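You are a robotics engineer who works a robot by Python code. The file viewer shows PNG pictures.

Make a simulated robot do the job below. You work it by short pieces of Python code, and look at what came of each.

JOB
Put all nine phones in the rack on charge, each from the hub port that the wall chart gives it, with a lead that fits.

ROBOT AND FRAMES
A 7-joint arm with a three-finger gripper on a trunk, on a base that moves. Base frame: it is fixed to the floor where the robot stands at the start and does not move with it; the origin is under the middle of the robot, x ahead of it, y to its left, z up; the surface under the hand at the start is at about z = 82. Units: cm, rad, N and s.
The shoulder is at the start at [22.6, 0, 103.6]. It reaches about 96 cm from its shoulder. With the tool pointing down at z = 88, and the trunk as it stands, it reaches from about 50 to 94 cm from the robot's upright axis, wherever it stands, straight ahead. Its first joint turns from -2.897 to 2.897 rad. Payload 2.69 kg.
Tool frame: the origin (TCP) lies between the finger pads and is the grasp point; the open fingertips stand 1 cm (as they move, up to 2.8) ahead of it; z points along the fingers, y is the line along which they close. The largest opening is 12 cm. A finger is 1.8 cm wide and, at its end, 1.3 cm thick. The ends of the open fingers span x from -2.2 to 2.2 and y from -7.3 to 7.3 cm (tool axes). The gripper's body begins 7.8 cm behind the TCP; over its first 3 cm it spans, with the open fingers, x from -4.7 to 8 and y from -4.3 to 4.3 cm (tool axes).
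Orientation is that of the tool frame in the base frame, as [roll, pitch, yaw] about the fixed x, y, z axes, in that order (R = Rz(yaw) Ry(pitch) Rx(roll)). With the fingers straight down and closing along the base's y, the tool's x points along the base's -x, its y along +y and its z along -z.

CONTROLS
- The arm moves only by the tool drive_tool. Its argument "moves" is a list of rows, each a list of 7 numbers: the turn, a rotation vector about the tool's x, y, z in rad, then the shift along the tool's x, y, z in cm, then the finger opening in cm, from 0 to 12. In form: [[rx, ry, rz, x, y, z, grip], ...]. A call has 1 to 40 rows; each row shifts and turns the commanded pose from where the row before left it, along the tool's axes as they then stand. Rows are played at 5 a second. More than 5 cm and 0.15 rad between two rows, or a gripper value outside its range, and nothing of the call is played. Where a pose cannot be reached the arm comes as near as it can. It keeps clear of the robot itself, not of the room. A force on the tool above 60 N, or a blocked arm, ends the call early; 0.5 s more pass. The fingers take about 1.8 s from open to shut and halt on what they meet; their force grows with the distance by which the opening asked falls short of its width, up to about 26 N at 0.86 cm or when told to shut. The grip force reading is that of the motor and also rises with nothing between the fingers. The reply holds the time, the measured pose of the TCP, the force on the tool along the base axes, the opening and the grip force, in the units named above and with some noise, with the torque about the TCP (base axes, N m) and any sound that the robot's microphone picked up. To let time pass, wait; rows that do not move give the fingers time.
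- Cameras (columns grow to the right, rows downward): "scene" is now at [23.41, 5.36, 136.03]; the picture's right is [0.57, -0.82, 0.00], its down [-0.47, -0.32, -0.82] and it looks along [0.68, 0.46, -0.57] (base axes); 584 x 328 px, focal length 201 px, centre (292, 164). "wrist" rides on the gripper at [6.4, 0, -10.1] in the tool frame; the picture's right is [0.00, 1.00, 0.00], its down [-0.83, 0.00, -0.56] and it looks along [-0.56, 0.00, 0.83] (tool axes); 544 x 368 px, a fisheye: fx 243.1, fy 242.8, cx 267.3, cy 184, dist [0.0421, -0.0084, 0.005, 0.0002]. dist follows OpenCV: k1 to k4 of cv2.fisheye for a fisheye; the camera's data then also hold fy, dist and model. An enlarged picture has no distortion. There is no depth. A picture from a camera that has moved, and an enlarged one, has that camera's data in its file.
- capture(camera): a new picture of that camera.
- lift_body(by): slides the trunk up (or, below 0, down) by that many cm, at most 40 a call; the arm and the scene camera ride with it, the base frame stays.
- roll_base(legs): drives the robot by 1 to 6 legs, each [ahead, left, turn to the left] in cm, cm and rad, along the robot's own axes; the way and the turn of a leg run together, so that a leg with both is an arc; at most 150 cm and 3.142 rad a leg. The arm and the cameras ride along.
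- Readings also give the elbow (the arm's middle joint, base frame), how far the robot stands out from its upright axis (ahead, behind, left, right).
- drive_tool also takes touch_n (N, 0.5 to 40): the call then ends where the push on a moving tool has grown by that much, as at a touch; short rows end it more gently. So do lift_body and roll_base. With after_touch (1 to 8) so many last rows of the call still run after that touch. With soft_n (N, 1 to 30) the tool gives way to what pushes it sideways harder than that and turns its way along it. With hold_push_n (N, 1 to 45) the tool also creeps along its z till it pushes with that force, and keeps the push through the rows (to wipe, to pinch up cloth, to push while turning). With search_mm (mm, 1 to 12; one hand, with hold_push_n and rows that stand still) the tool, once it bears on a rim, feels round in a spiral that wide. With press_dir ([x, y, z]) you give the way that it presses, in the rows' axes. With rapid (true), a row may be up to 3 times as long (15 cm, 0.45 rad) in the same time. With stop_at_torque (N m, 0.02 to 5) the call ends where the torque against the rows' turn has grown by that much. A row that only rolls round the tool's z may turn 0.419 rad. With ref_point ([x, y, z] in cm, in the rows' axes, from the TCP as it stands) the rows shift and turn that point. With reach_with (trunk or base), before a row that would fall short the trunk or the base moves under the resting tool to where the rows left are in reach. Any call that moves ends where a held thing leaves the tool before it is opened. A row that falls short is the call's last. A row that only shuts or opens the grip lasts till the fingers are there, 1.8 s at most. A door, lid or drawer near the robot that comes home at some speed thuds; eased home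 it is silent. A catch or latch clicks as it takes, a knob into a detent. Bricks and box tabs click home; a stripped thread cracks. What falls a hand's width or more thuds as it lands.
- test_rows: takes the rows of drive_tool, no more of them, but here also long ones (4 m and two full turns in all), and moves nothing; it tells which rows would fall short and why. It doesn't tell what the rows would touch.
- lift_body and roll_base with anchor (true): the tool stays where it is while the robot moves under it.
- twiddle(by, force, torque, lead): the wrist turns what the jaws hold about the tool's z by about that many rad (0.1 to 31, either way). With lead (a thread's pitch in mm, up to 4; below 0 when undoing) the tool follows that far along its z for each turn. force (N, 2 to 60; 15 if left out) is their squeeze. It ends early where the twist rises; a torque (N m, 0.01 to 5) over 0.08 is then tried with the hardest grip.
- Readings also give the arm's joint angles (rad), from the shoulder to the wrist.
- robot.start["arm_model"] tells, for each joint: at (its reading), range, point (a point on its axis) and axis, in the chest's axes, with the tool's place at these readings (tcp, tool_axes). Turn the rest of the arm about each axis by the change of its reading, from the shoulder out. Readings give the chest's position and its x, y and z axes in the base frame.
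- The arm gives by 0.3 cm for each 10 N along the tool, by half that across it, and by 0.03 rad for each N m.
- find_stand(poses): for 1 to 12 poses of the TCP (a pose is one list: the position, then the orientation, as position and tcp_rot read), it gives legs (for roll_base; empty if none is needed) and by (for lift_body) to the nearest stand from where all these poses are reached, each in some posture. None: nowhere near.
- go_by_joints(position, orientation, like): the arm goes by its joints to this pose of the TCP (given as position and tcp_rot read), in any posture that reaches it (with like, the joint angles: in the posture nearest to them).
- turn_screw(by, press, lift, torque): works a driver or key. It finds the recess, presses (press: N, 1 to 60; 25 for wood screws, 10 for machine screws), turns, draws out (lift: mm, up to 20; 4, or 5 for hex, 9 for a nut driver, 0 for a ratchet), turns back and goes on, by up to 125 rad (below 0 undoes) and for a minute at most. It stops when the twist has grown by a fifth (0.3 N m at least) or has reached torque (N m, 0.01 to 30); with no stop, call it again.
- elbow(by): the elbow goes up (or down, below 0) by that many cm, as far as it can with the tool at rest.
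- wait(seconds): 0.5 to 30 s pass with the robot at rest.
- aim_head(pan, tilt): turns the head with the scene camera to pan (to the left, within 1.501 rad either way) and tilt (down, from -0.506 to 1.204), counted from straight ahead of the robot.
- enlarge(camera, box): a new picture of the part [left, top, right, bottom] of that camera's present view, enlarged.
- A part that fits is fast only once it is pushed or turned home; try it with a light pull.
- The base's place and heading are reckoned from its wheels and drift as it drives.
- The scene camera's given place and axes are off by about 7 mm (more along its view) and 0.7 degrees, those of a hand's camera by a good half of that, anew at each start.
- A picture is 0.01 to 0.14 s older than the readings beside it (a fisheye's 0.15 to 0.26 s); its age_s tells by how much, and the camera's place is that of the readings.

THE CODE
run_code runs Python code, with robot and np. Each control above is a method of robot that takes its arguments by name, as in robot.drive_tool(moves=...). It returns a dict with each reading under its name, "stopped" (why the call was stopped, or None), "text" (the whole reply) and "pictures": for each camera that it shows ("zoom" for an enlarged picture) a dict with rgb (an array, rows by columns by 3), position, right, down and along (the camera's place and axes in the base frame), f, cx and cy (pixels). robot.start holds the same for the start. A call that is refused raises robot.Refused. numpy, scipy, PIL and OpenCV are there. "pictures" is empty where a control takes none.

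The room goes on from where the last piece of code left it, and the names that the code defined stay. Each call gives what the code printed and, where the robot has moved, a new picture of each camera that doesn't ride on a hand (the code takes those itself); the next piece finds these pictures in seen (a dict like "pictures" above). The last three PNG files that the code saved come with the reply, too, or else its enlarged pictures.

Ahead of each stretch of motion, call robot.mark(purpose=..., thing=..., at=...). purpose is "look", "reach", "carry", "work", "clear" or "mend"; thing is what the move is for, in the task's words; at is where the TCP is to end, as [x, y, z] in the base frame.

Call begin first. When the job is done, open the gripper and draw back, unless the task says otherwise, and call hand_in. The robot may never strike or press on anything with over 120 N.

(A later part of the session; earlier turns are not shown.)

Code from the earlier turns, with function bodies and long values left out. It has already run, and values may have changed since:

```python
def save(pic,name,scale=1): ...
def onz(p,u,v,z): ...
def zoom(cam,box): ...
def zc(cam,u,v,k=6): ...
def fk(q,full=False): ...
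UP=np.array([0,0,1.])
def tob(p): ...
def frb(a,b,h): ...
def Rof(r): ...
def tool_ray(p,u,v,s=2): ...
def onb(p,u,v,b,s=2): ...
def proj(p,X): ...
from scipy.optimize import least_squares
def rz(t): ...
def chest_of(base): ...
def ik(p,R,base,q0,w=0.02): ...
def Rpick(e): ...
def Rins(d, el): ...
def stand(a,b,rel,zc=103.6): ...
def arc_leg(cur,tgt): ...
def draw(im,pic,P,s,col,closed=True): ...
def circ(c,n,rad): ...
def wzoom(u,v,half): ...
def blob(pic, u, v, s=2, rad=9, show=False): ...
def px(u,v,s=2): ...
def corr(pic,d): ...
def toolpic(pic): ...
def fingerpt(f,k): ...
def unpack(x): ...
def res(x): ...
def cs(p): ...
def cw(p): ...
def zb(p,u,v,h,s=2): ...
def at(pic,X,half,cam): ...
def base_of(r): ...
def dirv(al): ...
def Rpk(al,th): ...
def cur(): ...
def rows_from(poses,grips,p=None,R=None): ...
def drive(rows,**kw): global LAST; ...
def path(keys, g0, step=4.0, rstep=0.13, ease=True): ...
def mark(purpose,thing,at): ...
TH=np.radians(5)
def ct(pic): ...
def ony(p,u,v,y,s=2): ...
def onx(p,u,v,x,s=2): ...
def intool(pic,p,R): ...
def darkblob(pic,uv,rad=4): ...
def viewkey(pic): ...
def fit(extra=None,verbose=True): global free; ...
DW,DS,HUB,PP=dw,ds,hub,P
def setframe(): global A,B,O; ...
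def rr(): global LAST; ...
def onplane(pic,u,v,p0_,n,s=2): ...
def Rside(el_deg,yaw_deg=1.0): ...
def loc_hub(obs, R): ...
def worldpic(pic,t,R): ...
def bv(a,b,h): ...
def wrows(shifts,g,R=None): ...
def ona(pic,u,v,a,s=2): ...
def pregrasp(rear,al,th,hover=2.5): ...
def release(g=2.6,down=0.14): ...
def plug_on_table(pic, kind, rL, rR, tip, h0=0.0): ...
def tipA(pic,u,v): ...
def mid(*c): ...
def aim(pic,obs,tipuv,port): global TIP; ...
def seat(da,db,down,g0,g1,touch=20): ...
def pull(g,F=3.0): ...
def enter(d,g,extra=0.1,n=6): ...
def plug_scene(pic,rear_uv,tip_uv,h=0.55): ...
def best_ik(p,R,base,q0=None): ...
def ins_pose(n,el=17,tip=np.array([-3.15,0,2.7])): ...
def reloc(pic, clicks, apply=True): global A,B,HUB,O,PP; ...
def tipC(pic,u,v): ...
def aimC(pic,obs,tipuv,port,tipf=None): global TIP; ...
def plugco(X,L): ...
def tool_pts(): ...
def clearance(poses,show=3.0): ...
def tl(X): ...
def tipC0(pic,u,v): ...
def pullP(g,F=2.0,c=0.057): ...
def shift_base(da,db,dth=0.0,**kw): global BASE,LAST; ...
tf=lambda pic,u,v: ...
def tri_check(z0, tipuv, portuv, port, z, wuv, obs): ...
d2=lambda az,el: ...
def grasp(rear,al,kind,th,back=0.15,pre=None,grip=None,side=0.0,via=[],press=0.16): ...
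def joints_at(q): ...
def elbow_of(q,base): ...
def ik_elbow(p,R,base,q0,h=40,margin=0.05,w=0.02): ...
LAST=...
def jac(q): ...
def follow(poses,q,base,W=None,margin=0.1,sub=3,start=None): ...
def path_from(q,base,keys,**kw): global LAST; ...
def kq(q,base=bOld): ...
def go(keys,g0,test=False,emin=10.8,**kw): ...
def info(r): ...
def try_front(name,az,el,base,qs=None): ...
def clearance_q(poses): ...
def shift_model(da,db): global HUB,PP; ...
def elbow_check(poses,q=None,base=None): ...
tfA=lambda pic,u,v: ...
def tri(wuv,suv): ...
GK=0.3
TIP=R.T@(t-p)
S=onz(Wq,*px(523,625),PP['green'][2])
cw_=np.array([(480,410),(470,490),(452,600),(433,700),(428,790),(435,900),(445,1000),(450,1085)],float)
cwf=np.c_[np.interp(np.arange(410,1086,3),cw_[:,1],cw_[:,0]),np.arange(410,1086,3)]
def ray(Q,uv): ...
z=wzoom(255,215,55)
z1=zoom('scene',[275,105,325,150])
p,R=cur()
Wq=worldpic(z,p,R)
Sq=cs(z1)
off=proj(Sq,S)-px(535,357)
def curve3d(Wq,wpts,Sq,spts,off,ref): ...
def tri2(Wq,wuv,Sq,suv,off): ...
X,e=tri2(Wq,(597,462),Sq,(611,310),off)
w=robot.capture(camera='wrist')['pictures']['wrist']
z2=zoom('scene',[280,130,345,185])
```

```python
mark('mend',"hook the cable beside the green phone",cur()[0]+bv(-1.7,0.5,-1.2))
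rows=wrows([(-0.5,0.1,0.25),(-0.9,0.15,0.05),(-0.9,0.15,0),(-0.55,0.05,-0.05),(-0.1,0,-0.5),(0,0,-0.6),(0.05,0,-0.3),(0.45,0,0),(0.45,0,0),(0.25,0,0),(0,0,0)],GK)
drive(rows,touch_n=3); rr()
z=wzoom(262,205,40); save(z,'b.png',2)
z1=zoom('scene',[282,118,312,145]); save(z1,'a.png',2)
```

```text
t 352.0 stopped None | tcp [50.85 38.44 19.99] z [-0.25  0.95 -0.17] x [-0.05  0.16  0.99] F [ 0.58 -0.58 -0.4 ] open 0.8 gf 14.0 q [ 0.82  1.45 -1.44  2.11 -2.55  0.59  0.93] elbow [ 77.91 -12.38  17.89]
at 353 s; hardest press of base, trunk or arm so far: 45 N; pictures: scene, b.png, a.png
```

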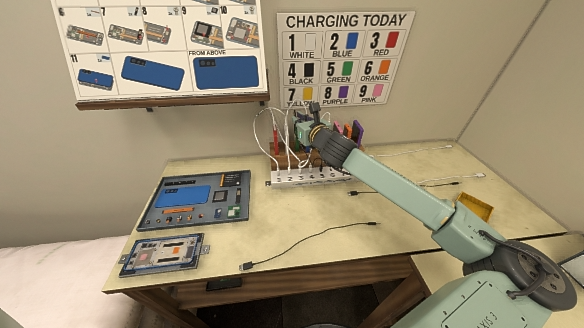

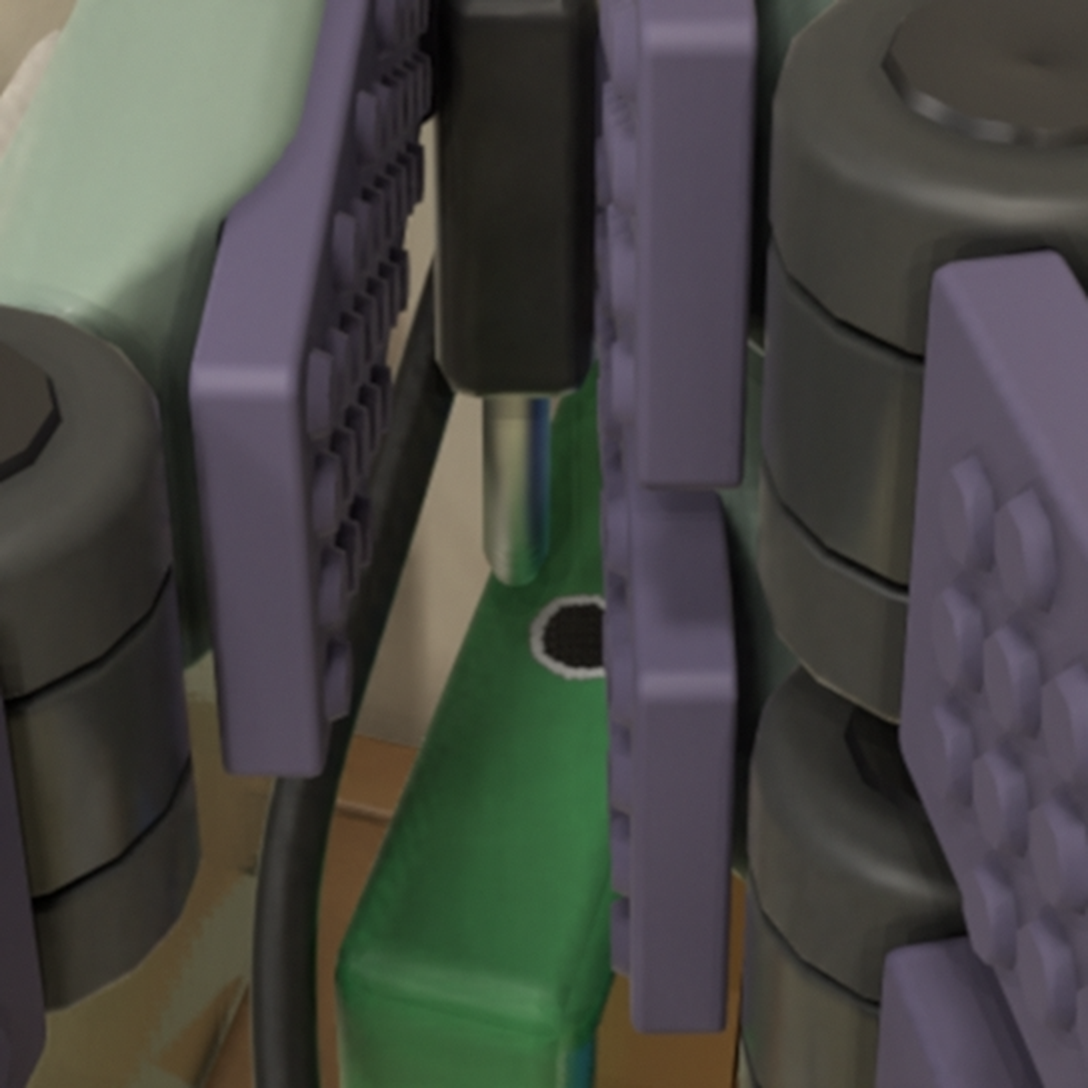

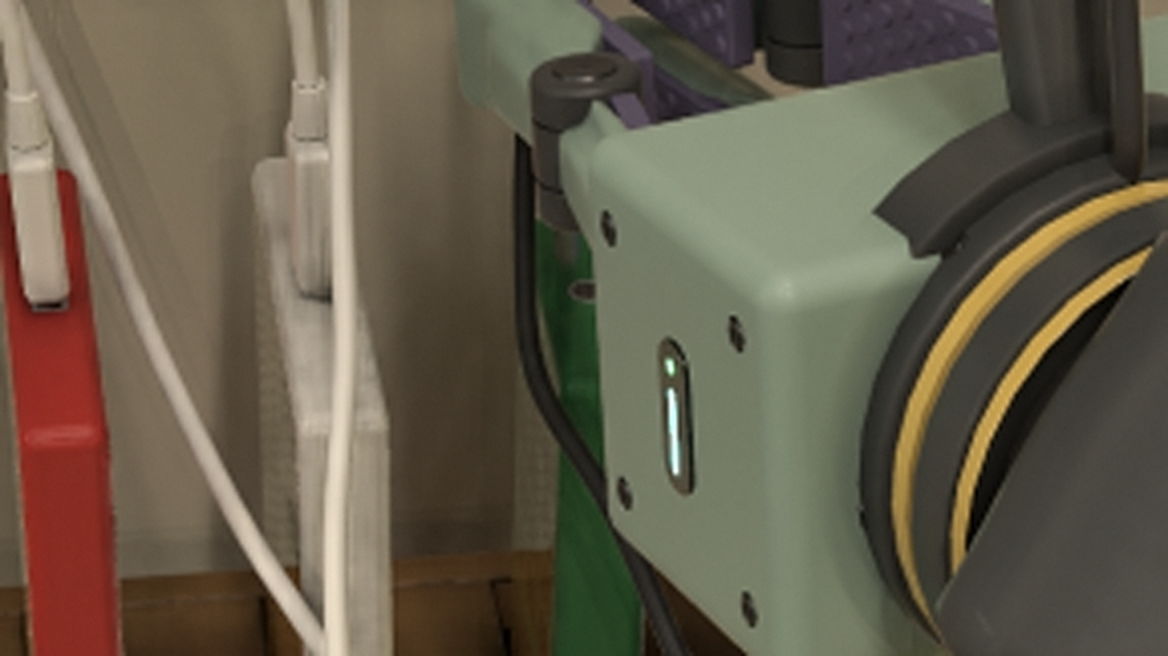

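```python
p,R=cur(); Wq=worldpic(z,p,R); Sq=cs(z1)
S=onz(Wq,*px(583,637),PP['green'][2]); off=proj(Sq,S)-px(584,290)
X,e=tri2(Wq,(516,580),Sq,(566,262),off); print('socket',tob(S),'tip',tob(X)-tob(S),e,R.T@(X-p), 'by TIP',tob(p+R@TIP)-tob(S))
```

```text
Traceback (most recent call last):
  File "code172", line 2, in <module>
    S=onz(Wq,*px(583,637),PP['green'][2]); off=proj(Sq,S)-px(584,290)
  File "code2", line 13, in onz
    o,d=ray(p,u,v); return o+d*(z-o[2])/d[2]
        ~~~^^^^^^^
TypeError: ray() takes 2 positional arguments but 3 were given
at 353 s; hardest press of base, trunk or arm so far: 45 N; pictures: none, as the robot has not moved
```

```python
import linecache
src=''.join(linecache.getlines('code2'))
exec(src[src.index('def ray'):src.index('def onz')])
def curve3d(Wq,wpts,Sq,spts,off,ref):
    cw_=np.array(wpts,float); tt=np.linspace(0,len(cw_)-1,400); cwf=np.c_[np.interp(tt,np.arange(len(cw_)),cw_[:,0]),np.interp(tt,np.arange(len(cw_)),cw_[:,1])]
    for suv in spts:
        o,dv=ray(Sq,*(px(*suv)+off)); best=[]
        for s_ in np.arange(45,90,0.05):
            X=o+s_*dv; uv=(proj(Wq,X)+.5)*2-.5; best.append((np.linalg.norm(cwf-uv,axis=1).min(),s_,uv))
        e,s_,uv=min(best,key=lambda x:x[0]); print(suv,round(e,1),np.round(uv),tob(o+s_*dv)-tob(ref))
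S=onz(Wq,*px(583,637),PP['green'][2]); off=proj(Sq,S)-px(584,290)
X,e=tri2(Wq,(516,580),Sq,(566,262),off); print('socket',tob(S),'tip',tob(X)-tob(S),e,R.T@(X-p), 'by TIP',tob(p+R@TIP)-tob(S))
```

```text
socket [50.61 40.58 15.15] tip [-0.3  -0.22  0.62] [ 0.  0. -0. -0.] [-3.82 -0.06  2.7 ] by TIP [-0.31 -0.18  0.58]
at 353 s; hardest press of base, trunk or arm so far: 45 N; pictures: none, as the robot has not moved
```

```python
mark('work',"port 5's lead into the green phone",cur()[0]+bv(0.4,-0.3,-2))
rows=wrows([(0.2,0.15,-0.1),(0.1,0.08,-0.15),(0,0,-0.15)]+[(0,0,-0.1)]*6+[(0,0,-0.1),(0,0,0)],GK)
drive(rows,touch_n=3,after_touch=2); rr(); info(LAST)
z=wzoom(262,205,40); save(z,'b.png',2)
```

```text
t 355.3 stopped stopped in row 11: the force on the tool changed by as much as was asked; the commanded pose now lies on the row's line, as far along as the tool got | tcp [51.23 38.69 19.08] z [-0.25  0.95 -0.17] x [-0.05  0.16  0.99] F [-1.41 -0.38  0.1 ] open 0.8 gf 14.3 q [ 0.82  1.43 -1.45  2.1  -2.56  0.58  0.92] elbow [ 77.48 -12.49  16.74]
t 355.8 stopped None | tcp [51.22 38.7  19.08] z [-0.26  0.95 -0.17] x [-0.05  0.16  0.99] F [ 0.57 -0.36 -0.2 ] open 0.8 gf 13.8 q [ 0.82  1.43 -1.45  2.1  -2.56  0.58  0.92] elbow [ 77.48 -12.49  16.74]
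    ['mean force: [-0.17, -0.31, -0.19]']
at 356 s; hardest press of base, trunk or arm so far: 45 N; pictures: scene, b.png
```

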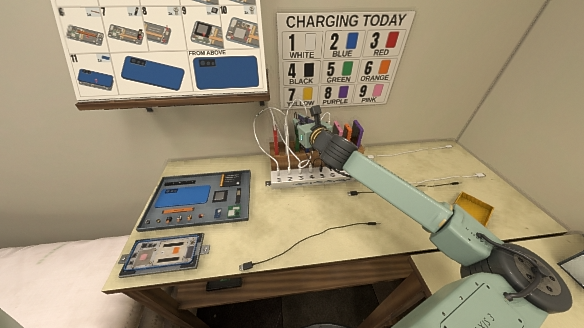

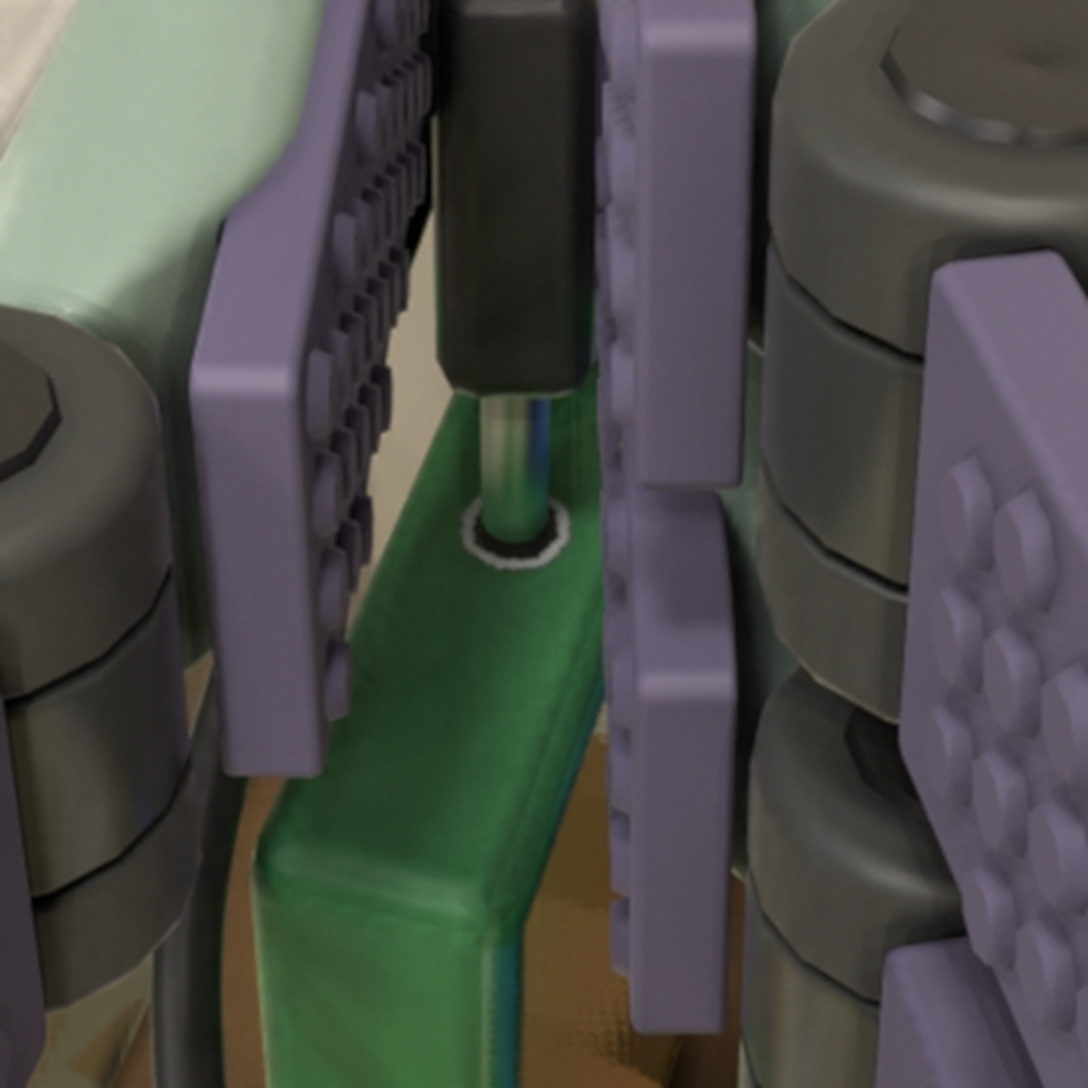

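```python
e=np.array([np.cos(np.radians(105)),np.sin(np.radians(105)),0]); dn=np.array([0,0,-1.0])
rows=wrows([-0.15*e+0.08*dn,-0.17*e+0.08*dn,-0.15*e+0.1*dn,-0.08*e+0.12*dn]+[0.17*dn]*7+[0*dn],GK)
drive(rows,touch_n=12); rr(); info(LAST)
z=wzoom(262,195,40); save(z,'b.png',2)
z1=zoom('scene',[282,118,312,145]); save(z1,'a.png',2)
```

```text
t 358.4 stopped None | tcp [51.18 38.23 18.05] z [-0.26  0.95 -0.16] x [-0.05  0.15  0.99] F [-0.74 -1.49  6.4 ] open 0.85 gf 14.3 q [ 0.84  1.38 -1.46  2.12 -2.59  0.57  0.9 ] elbow [ 77.52 -13.44  15.35]
    ['heard: snap']
t 358.9 stopped None | tcp [51.18 38.23 18.04] z [-0.26  0.95 -0.16] x [-0.05  0.16  0.99] F [-0.41 -1.06  7.4 ] open 0.85 gf 14.1 q [ 0.84  1.38 -1.46  2.12 -2.59  0.57  0.9 ] elbow [ 77.52 -13.44  15.35]
    ['mean force: [-1.03, -0.35, 6.81]']
at 359 s; hardest press of base, trunk or arm so far: 45 N; pictures: scene, b.png, a.png
```

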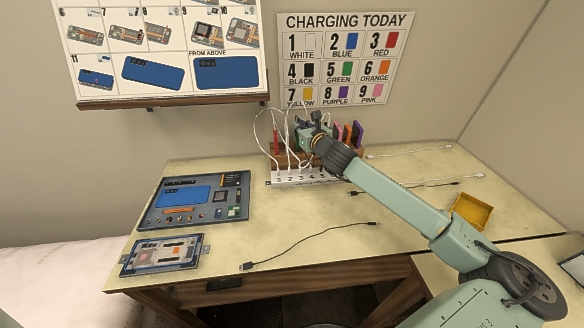

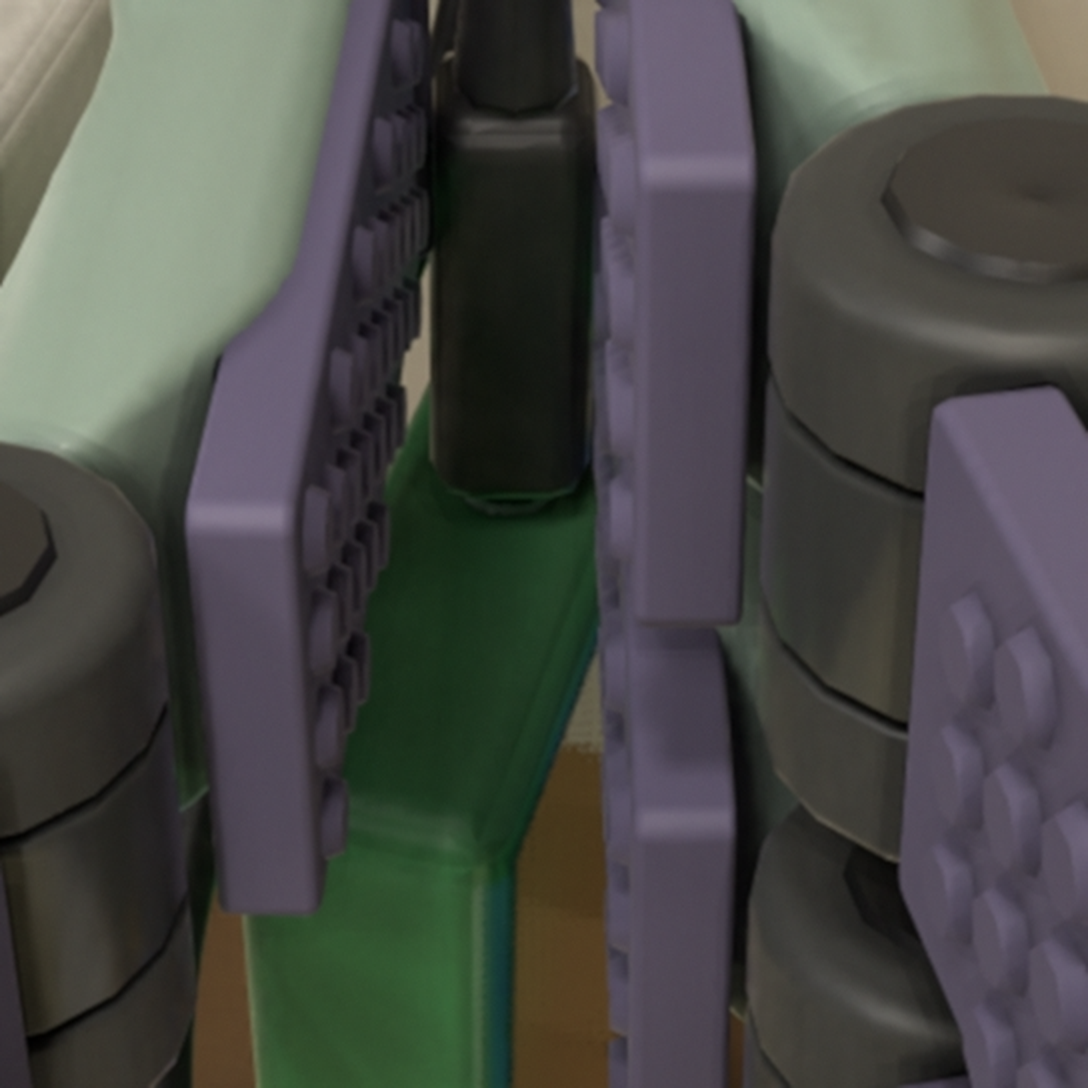

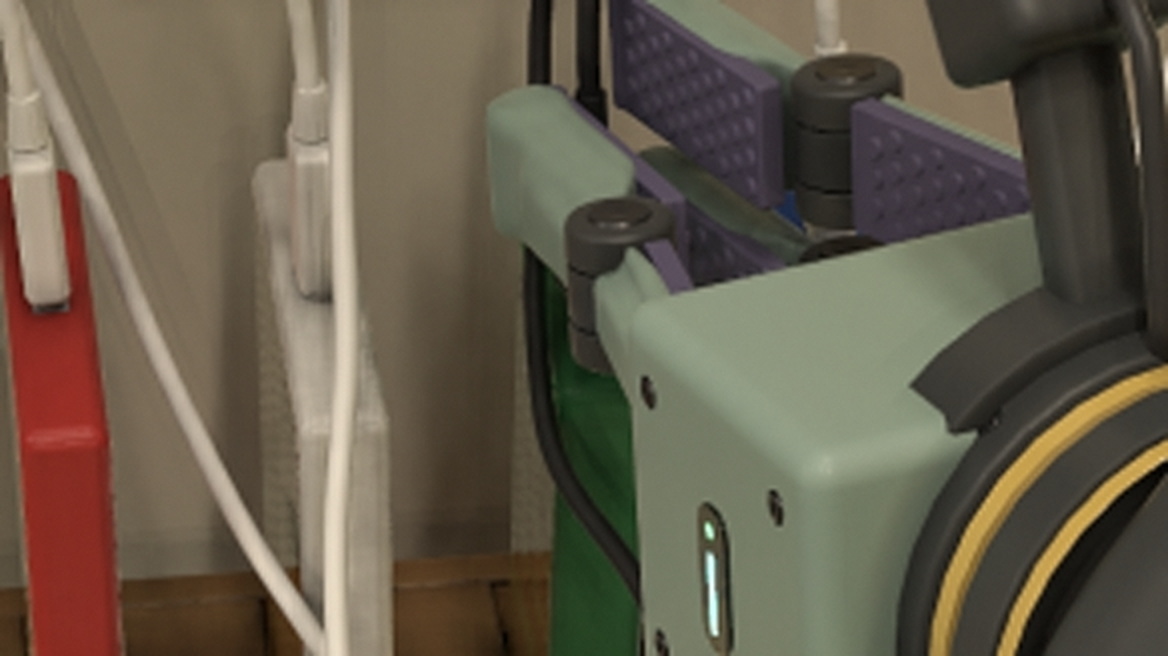

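```python
drive(wrows([(0,0,0)]+[(0.01,0,-0.13)]*3+[(0,0,0)],0.0),touch_n=8); rr(); info(LAST)
z=wzoom(262,195,40); save(z,'b.png',2)
```

```text
t 364.9 stopped None | tcp [51.34 38.14 17.82] z [-0.26  0.95 -0.16] x [-0.05  0.15  0.99] F [-1.63 -1.56 11.1 ] open 0.85 gf 14.5 q [ 0.84  1.37 -1.46  2.12 -2.6   0.56  0.9 ] elbow [ 77.84 -13.33  14.78]
t 365.4 stopped None | tcp [51.34 38.14 17.82] z [-0.26  0.95 -0.16] x [-0.05  0.15  0.99] F [-0.15 -1.49 10.5 ] open 0.85 gf 13.5 q [ 0.84  1.37 -1.46  2.12 -2.6   0.56  0.9 ] elbow [ 77.84 -13.33  14.78]
    ['mean force: [-1.27, -1.28, 10.3]']
at 365 s; hardest press of base, trunk or arm so far: 45 N; pictures: scene, b.png
```

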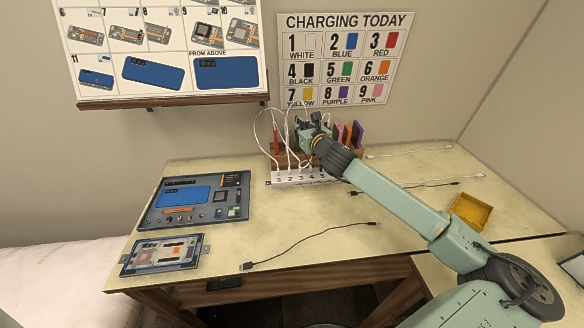

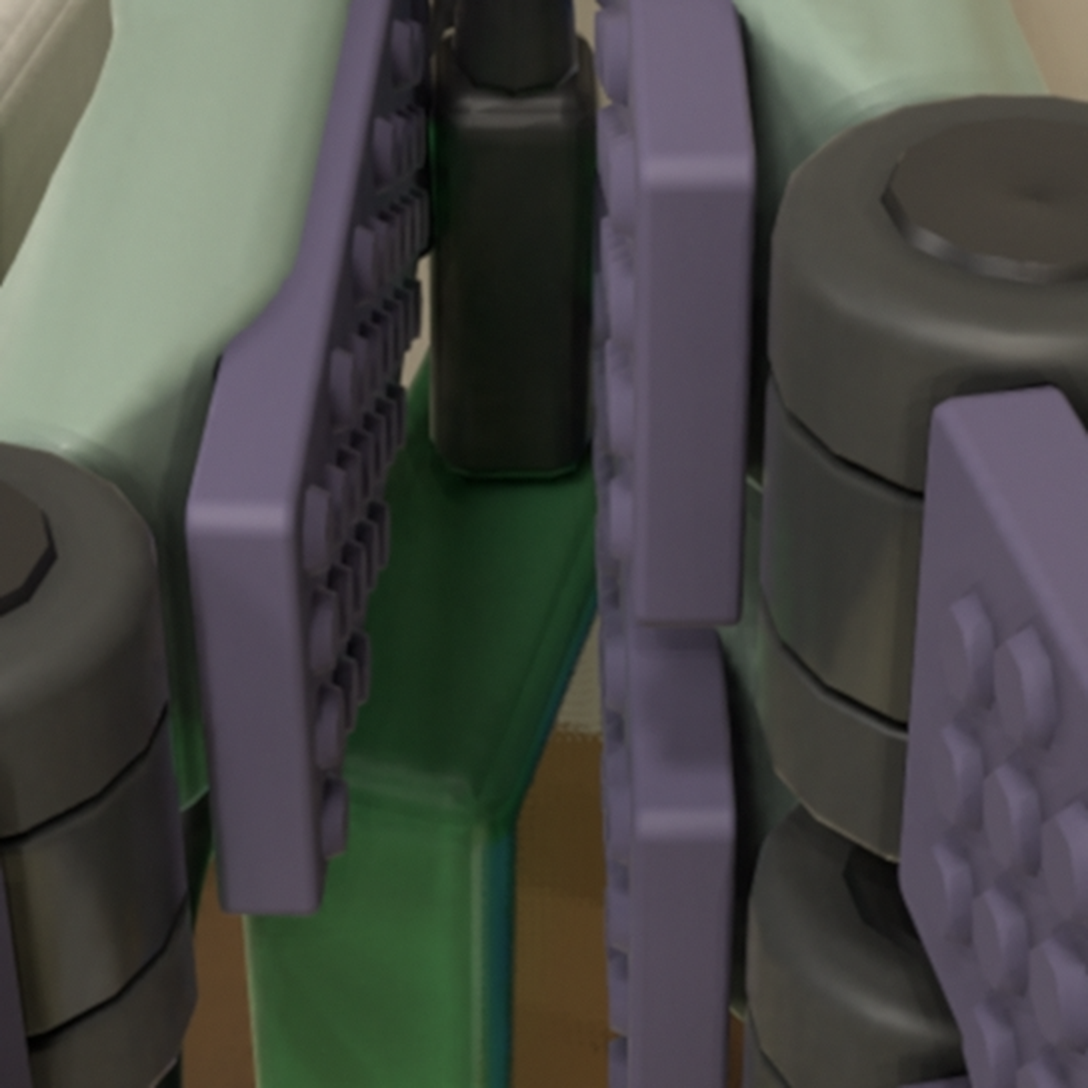

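```python
up=(10.3+1.8)*0.057
drive(wrows([(0.02,0.02,up/2),(0.02,0.02,up/2),(0,0,0),(0,0,0)],0.0))
z=wzoom(262,195,40); save(z,'b.png',2)
release(1.7,0.1); rr()
zs=zoom('scene',[230,160,450,280]); save(zs,'a.png',2)
```

```text
t 366.5 stopped None | tcp [51.36 38.5  18.04] z [-0.25  0.95 -0.17] x [-0.05  0.17  0.98] F [-0.39 -0.12 -0.8 ] open 0.85 gf 13.7 q [ 0.83  1.39 -1.46  2.11 -2.57  0.57  0.9 ] elbow [ 77.71 -13.37  15.43]
    ['mean force: [-0.61, 0.23, -0.65]']
t 367.4 stopped None | tcp [51.36 38.56 17.97] z [-0.25  0.95 -0.17] x [-0.05  0.16  0.99] F [-0.39 -0.12  0.3 ] open 1.75 gf 0.4 q [ 0.83  1.39 -1.46  2.11 -2.58  0.57  0.9 ] elbow [ 77.71 -13.37  15.43]
at 368 s; hardest press of base, trunk or arm so far: 45 N; pictures: scene, b.png, a.png
```

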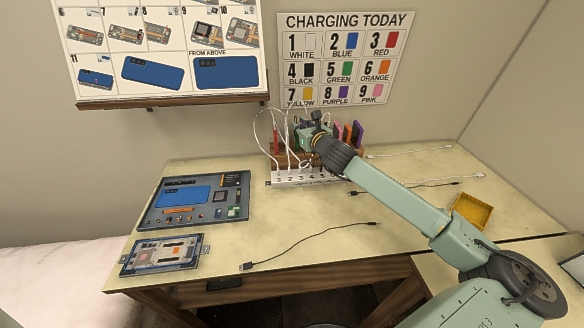

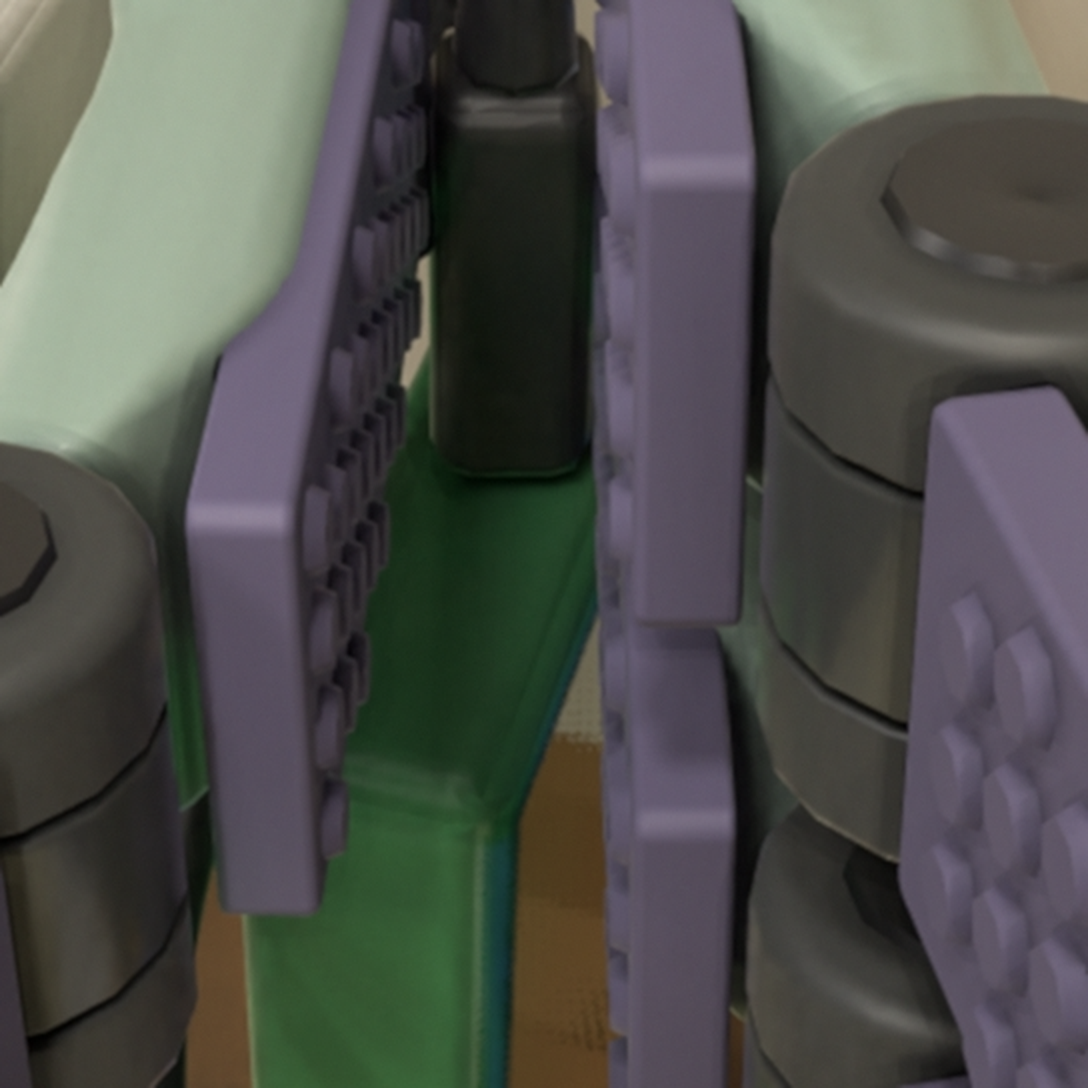

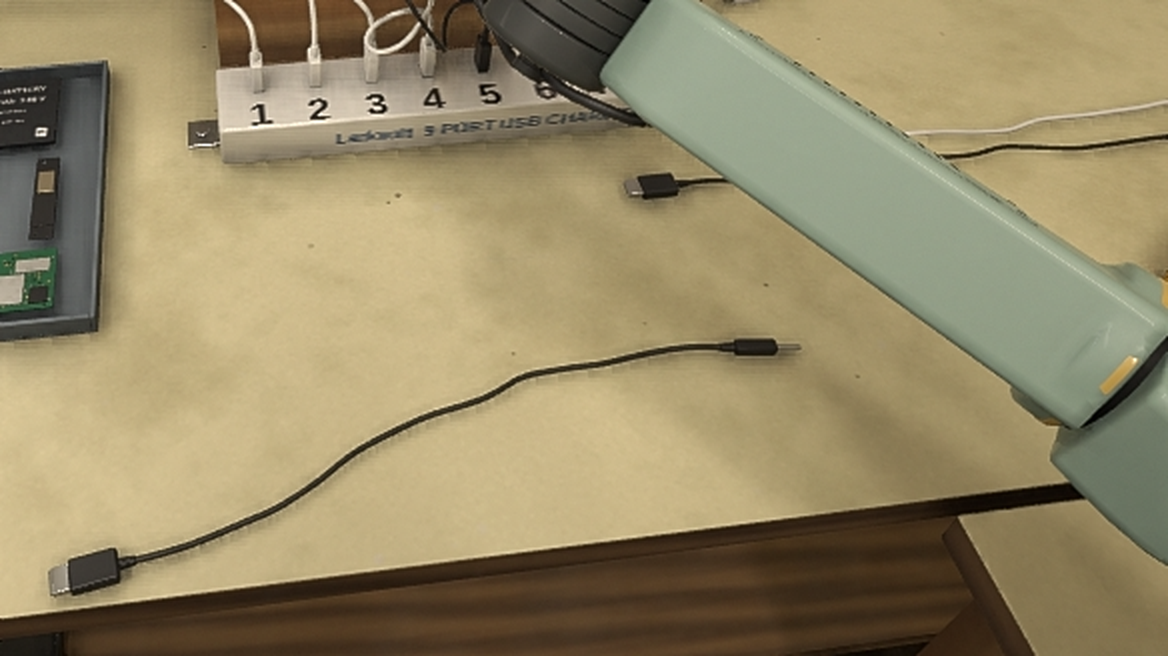

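```python
zs=zoom('scene',[233,254,263,278]); save(zs,'a.png',2)
```

```text
at 368 s; hardest press of base, trunk or arm so far: 45 N; pictures: a.png
```

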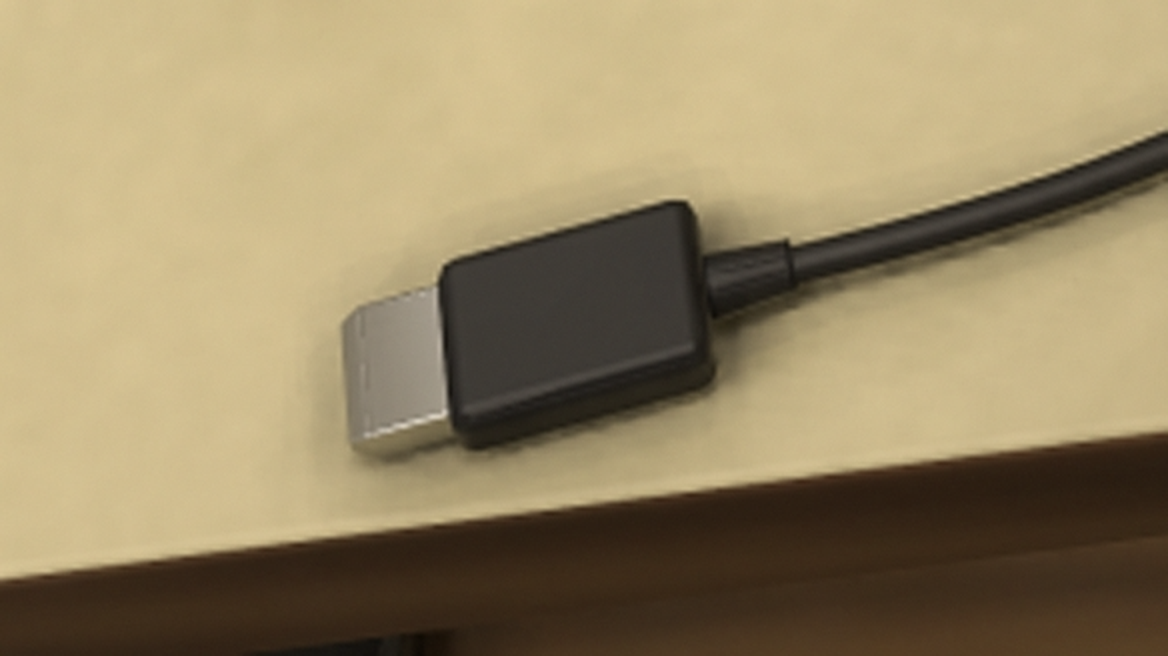

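```python
rear,al=plug_scene(zs,(702,272),(345,383),0.75)
pp,Rp=pregrasp(rear,al,TH,2.2); az=np.degrees(al)%360-180
p,R=cur(); e=dirv(np.radians(105))
keys=[(p-4.5*e+1.3*UP,d2(105,12),1.7),(frb(54,24,21),d2(103,28),1.9),(frb(44,11,15),d2(70,72),2.3),(pp+bv(2,1.5,2.5),d2(az+12,93),2.3),(pp,Rp,2.3)]
rows=go(keys+[(pp-2.3*UP,Rp,2.3)],1.7,test=True,rstep=0.145)
```

```text
rear [34.06  2.39  0.75] tip [30.84  1.87  0.6 ] len 3.25 az -170.8
clearance {'phones': (0.1, 0), 'table': (-0.1, 20)} of 21
 elbow min h 16.7 (row 0) max a 80 end [69.25 -4.83 39.49] q [ 0.51  2.08 -1.54  2.56 -1.22  1.08  2.84] min limit gap [1.62 0.08 1.02 0.01 0.33 0.59 0.16] err 0.01
 elbow min h 16.7 (row 0) max a 80 end [71.44 -3.17 33.31] q [ 0.5   1.89 -1.49  2.56 -1.3   1.26  2.9 ] min limit gap [1.63 0.27 1.08 0.01 0.33 0.36 0.1 ] err 0.04
21 rows; test: every row is in reach
at 368 s; hardest press of base, trunk or arm so far: 45 N; pictures: scene
```

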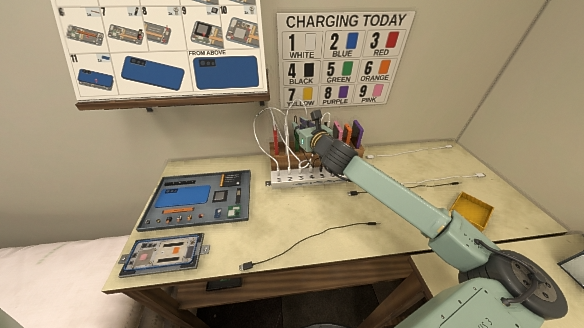

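```python
keys=[(p-4.5*e+1.3*UP,d2(105,12),1.7),(frb(53.5,25,21),d2(103,26),1.9),(frb(45,16,18),d2(88,58),2.3)]
mark('clear',"the green phone's plug",keys[-1][0])
poses,gr=path(keys,1.7,rstep=0.145); print(elbow_check(poses))
go(keys,1.7,rstep=0.145)
mark('reach',"hub plug of a black lead, for port 6",pp-2.2*UP)
shift_base(6,0); rr()
zh=zoom('scene',[240,95,350,190]); save(zh,'a.png',2)
w=robot.capture(camera='wrist')['pictures']['wrist']; save(w,'b.png',2)
pp,Rp=pregrasp(rear,al+np.radians(5),TH,2.2); az=np.degrees(al)%360-180+5
keys=[(frb(42,9,12),d2(55,82),2.5),(pp+bv(1.5,1,2),d2(az+10,93),2.5),(pp,Rp,2.5)]
rows=go(keys+[(pp-2.3*UP,Rp,2.5)],2.3,test=True,rstep=0.145)
```

```text
elbow min h 16.7 (row 0) max a 80 end [ 74.22 -17.06  40.17] q [ 0.92  2.07 -1.13  2.44 -1.45  1.21  1.2 ] min limit gap [1.66 0.1  1.11 0.1  0.33 0.79 1.8 ] err 0.00
 elbow min h 16.7 (row 0) max a 80 end [ 76.38 -13.08  33.45] q [ 0.81  1.86 -1.09  2.44 -1.54  1.45  1.22] min limit gap [1.66 0.31 1.11 0.1  0.33 0.56 1.78] err 0.00
16.718708792706465
clearance {'phones': (0.1, 0)} of 10
 elbow min h 16.7 (row 0) max a 80 end [ 74.22 -17.06  40.17] q [ 0.92  2.07 -1.13  2.44 -1.45  1.21  1.2 ] min limit gap [1.66 0.1  1.11 0.1  0.33 0.79 1.8 ] err 0.00
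 elbow min h 16.7 (row 0) max a 80 end [ 76.38 -13.08  33.45] q [ 0.81  1.86 -1.09  2.44 -1.54  1.45  1.22] min limit gap [1.66 0.31 1.11 0.1  0.33 0.56 1.78] err 0.00
10 rows; test: every row is in reach
t 370.5 stopped None | tcp [45.03 15.78 17.9 ] z [ 0.02  0.53 -0.85] x [0.03 0.85 0.53] F [-0.02  0.22 -0.3 ] open 2.28 gf 0.1 q [ 0.86  1.93 -1.1   2.44 -1.51  1.37  1.22] elbow [ 76.02 -14.87  35.75]
t 371.8 stopped None | tcp [51.27 15.79 18.03] z [ 0.02  0.53 -0.85] x [0.03 0.85 0.53] F [ 0.46 -0.19 -0.9 ] open 2.28 gf 0.0 q [ 0.86  1.93 -1.1   2.44 -1.51  1.36  1.21] elbow [ 82.03 -14.89  35.62]
base [ 37.88 -42.56   0.  ] -0.5466119035211991
clearance {'table': (-0.1, 12)} of 13
 elbow min h 36.7 (row 0) max a 81 end [70.07  0.79 39.33] q [ 0.27  2.08 -1.58  2.49 -1.23  1.08  2.92] min limit gap [2.03 0.08 0.99 0.08 1.39 0.56 0.08] err 0.01
 elbow min h 34.8 (row 9) max a 81 end [71.29  1.98 35.83] q [ 0.27  1.97 -1.54  2.49 -1.28  1.19  2.96] min limit gap [2.05 0.2  1.02 0.08 1.38 0.41 0.04] err 0.04
13 rows; test: every row is in reach
at 372 s; hardest press of base, trunk or arm so far: 45 N; pictures: scene, a.png, b.png
```

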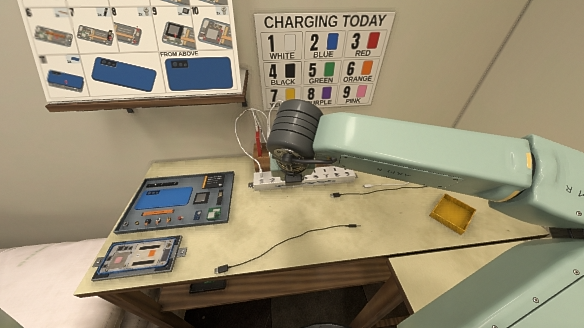

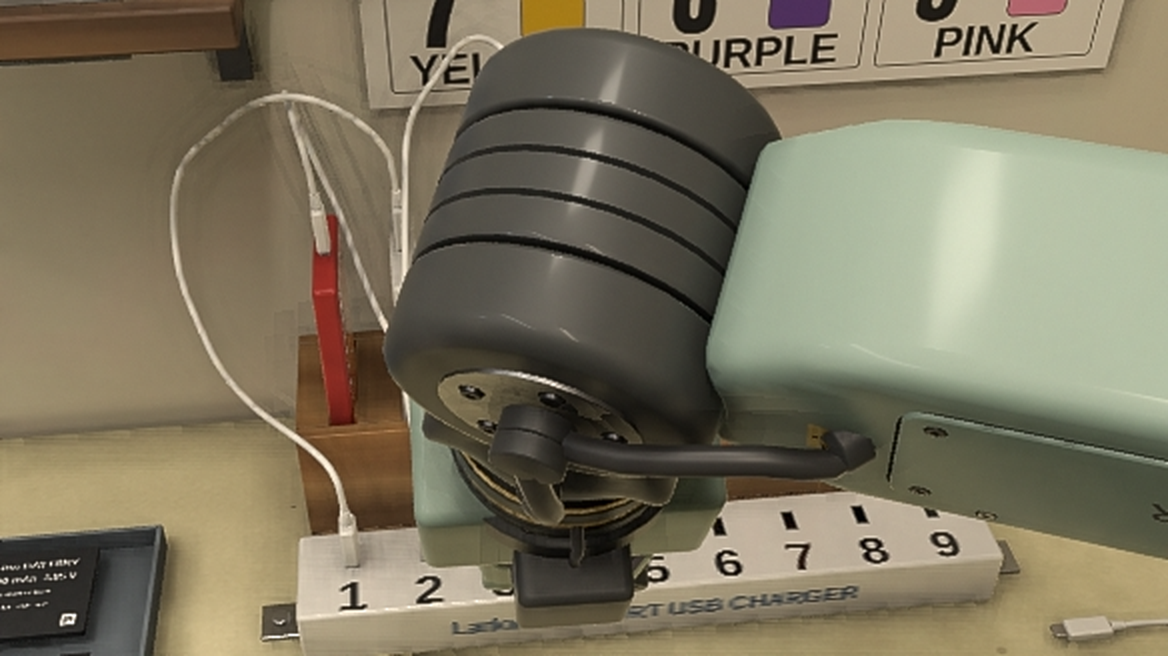

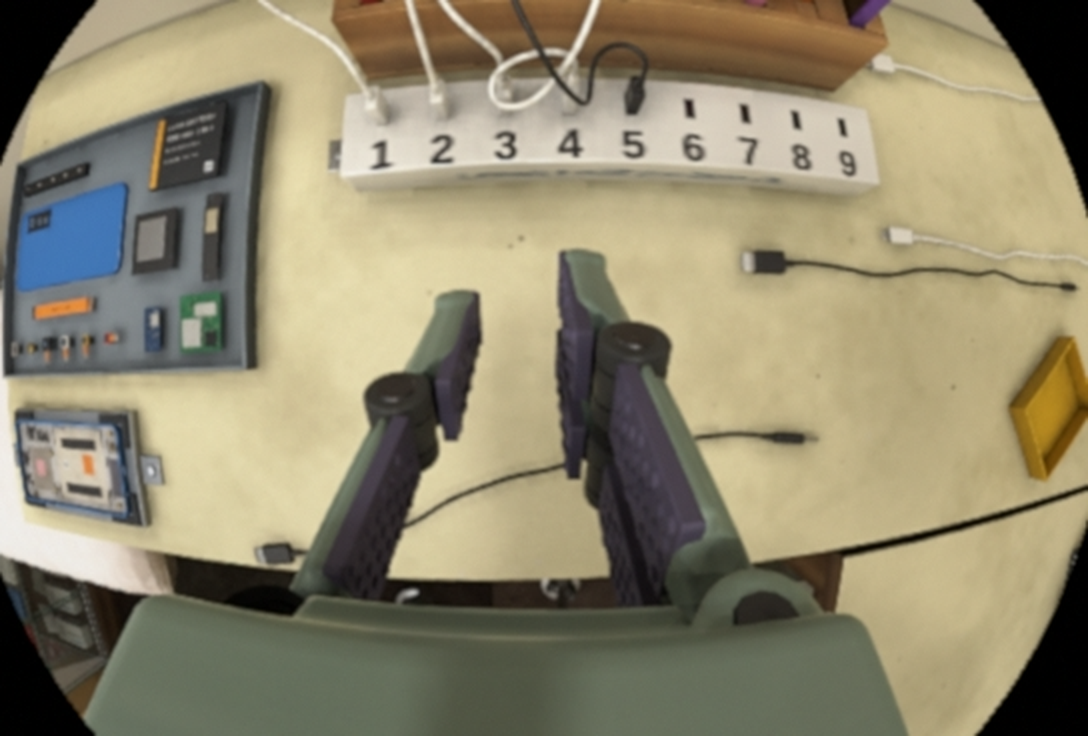

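```python
reloc(zh,{'h7':(790,520),'h8':(861,514)},apply=False)
pp,Rp=pregrasp(rear,al+np.radians(8),TH,2.2); az=np.degrees(al)%360-180+8
keys=[(frb(42,9,12),d2(55,82),2.5),(pp+bv(1.5,1,2),d2(az+10,93),2.5),(pp,Rp,2.5)]
go(keys,2.3,rstep=0.145); rr()
z=wzoom(262,160,45); save(z,'b.png',2)
zh=zoom('scene',[235,90,355,190]); save(zh,'a.png',2)
```

```text
drift a,b 0.033169678262634214 0.04465619274792624 turn deg -0.3805174691203182 res 0.1465585105165701
clearance {'table': (2.2, 11)} of 12
 elbow min h 36.7 (row 0) max a 81 end [70.65 -0.02 39.73] q [ 0.3   2.08 -1.5   2.47 -1.16  1.13  2.84] min limit gap [2.03 0.08 1.07 0.09 1.39 0.56 0.17] err 0.01
 elbow min h 34.6 (row 9) max a 81 end [71.95  1.81 35.09] q [ 0.29  1.94 -1.45  2.47 -1.23  1.27  2.89] min limit gap [2.05 0.23 1.11 0.09 1.38 0.41 0.11] err 0.01
12 rows; test: every row is in reach
t 375.0 stopped None | tcp [34.08  2.4   5.21] z [-0.08 -0.03 -1.  ] x [ 0.95  0.3  -0.09] F [-0.74 -0.33  0.3 ] open 2.5 gf 0.1 q [ 0.28  1.93 -1.44  2.47 -1.23  1.29  2.9 ] elbow [71.87  1.97 34.85]
at 376 s; hardest press of base, trunk or arm so far: 45 N; pictures: scene, b.png, a.png
```

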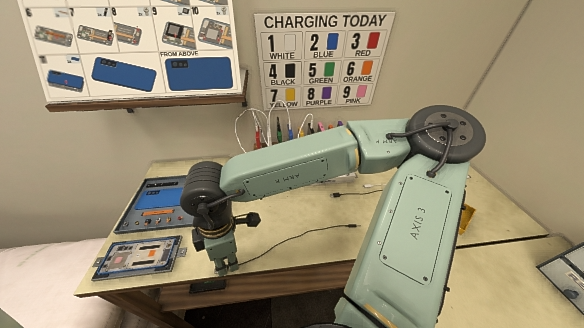

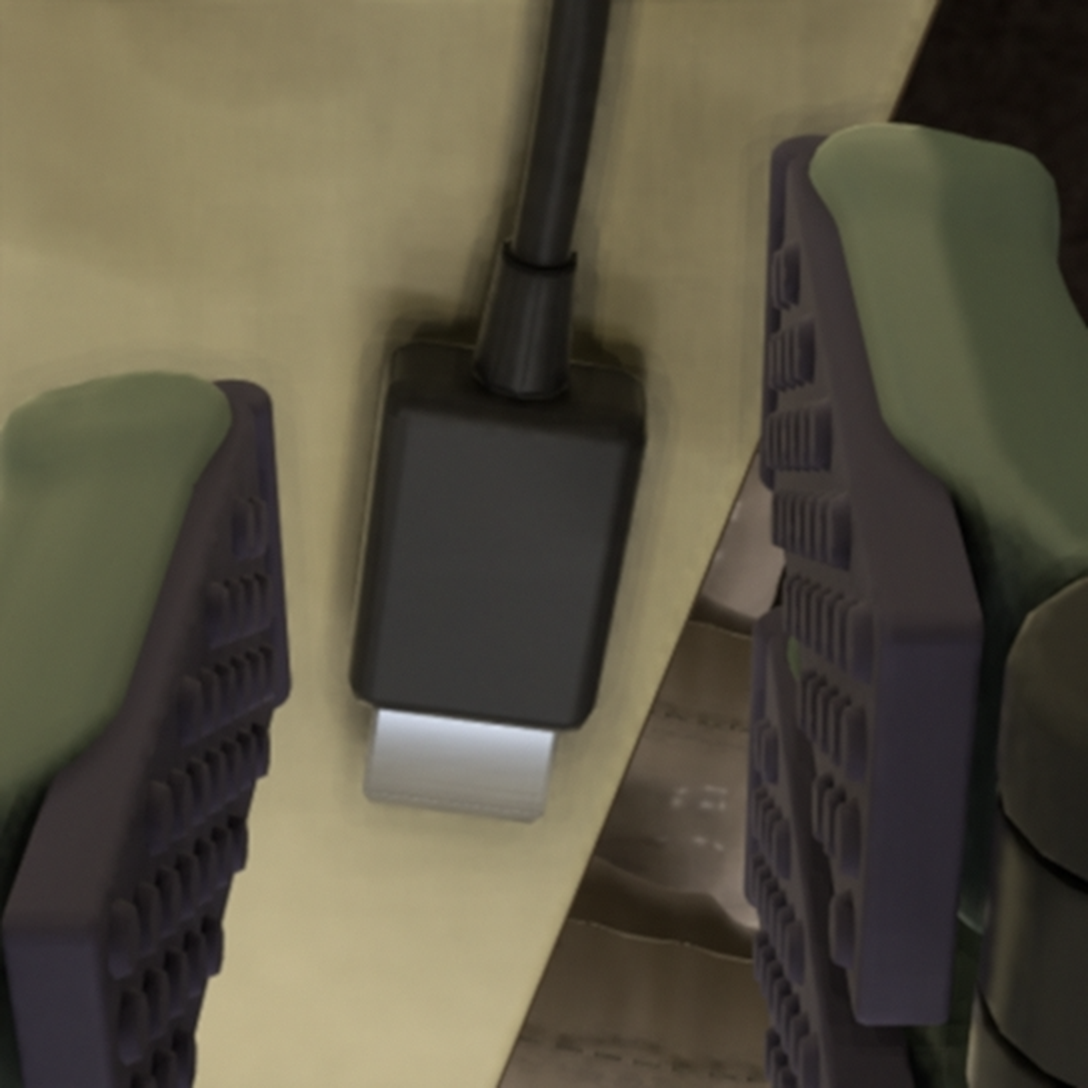

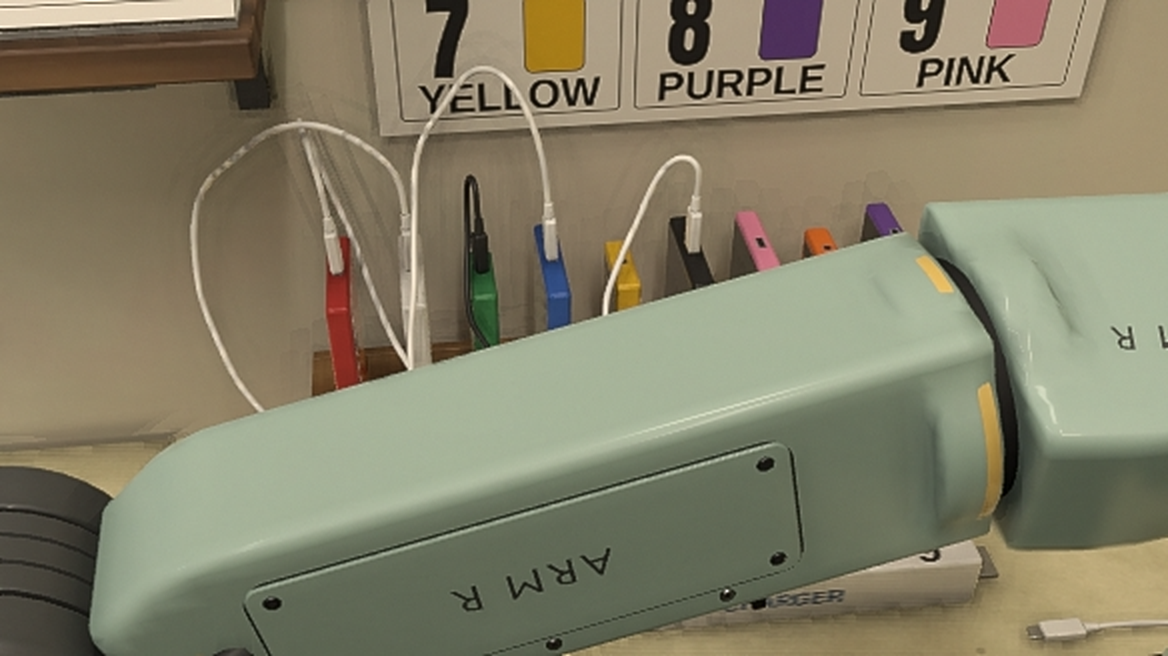

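```python
rear,al=plug_on_table(z,'A',(384,405),(647,432),(452,815))
c=rear+0.65*dirv(al); al2=al+np.radians(7); rear2=c-0.65*dirv(al2)
r=grasp(rear2,al2,'A',TH,pre=2.5,press=0.14); G=1.05
z=wzoom(262,180,50); save(z,'b.png',2)
```

```text
width 1.51 length 3.18 rear [33.67  2.31  0.  ] azimuth -171.4 in tool [-0.01 -0.07  5.27]
t 379.0 stopped None | tcp [34.12  2.55  2.9 ] z [-0.08 -0.02 -1.  ] x [ 0.96  0.26 -0.08] F [ 0.29  0.29 -0.6 ] open 1.68 gf 15.5 q [ 0.26  1.91 -1.52  2.48 -1.3   1.25  2.96] elbow [71.49  2.5  33.74]
    ['mean force: [0.25, 0.23, -0.1]', 'a touch in row 8; it went on from row 12']
at 380 s; hardest press of base, trunk or arm so far: 45 N; pictures: scene, b.png
```

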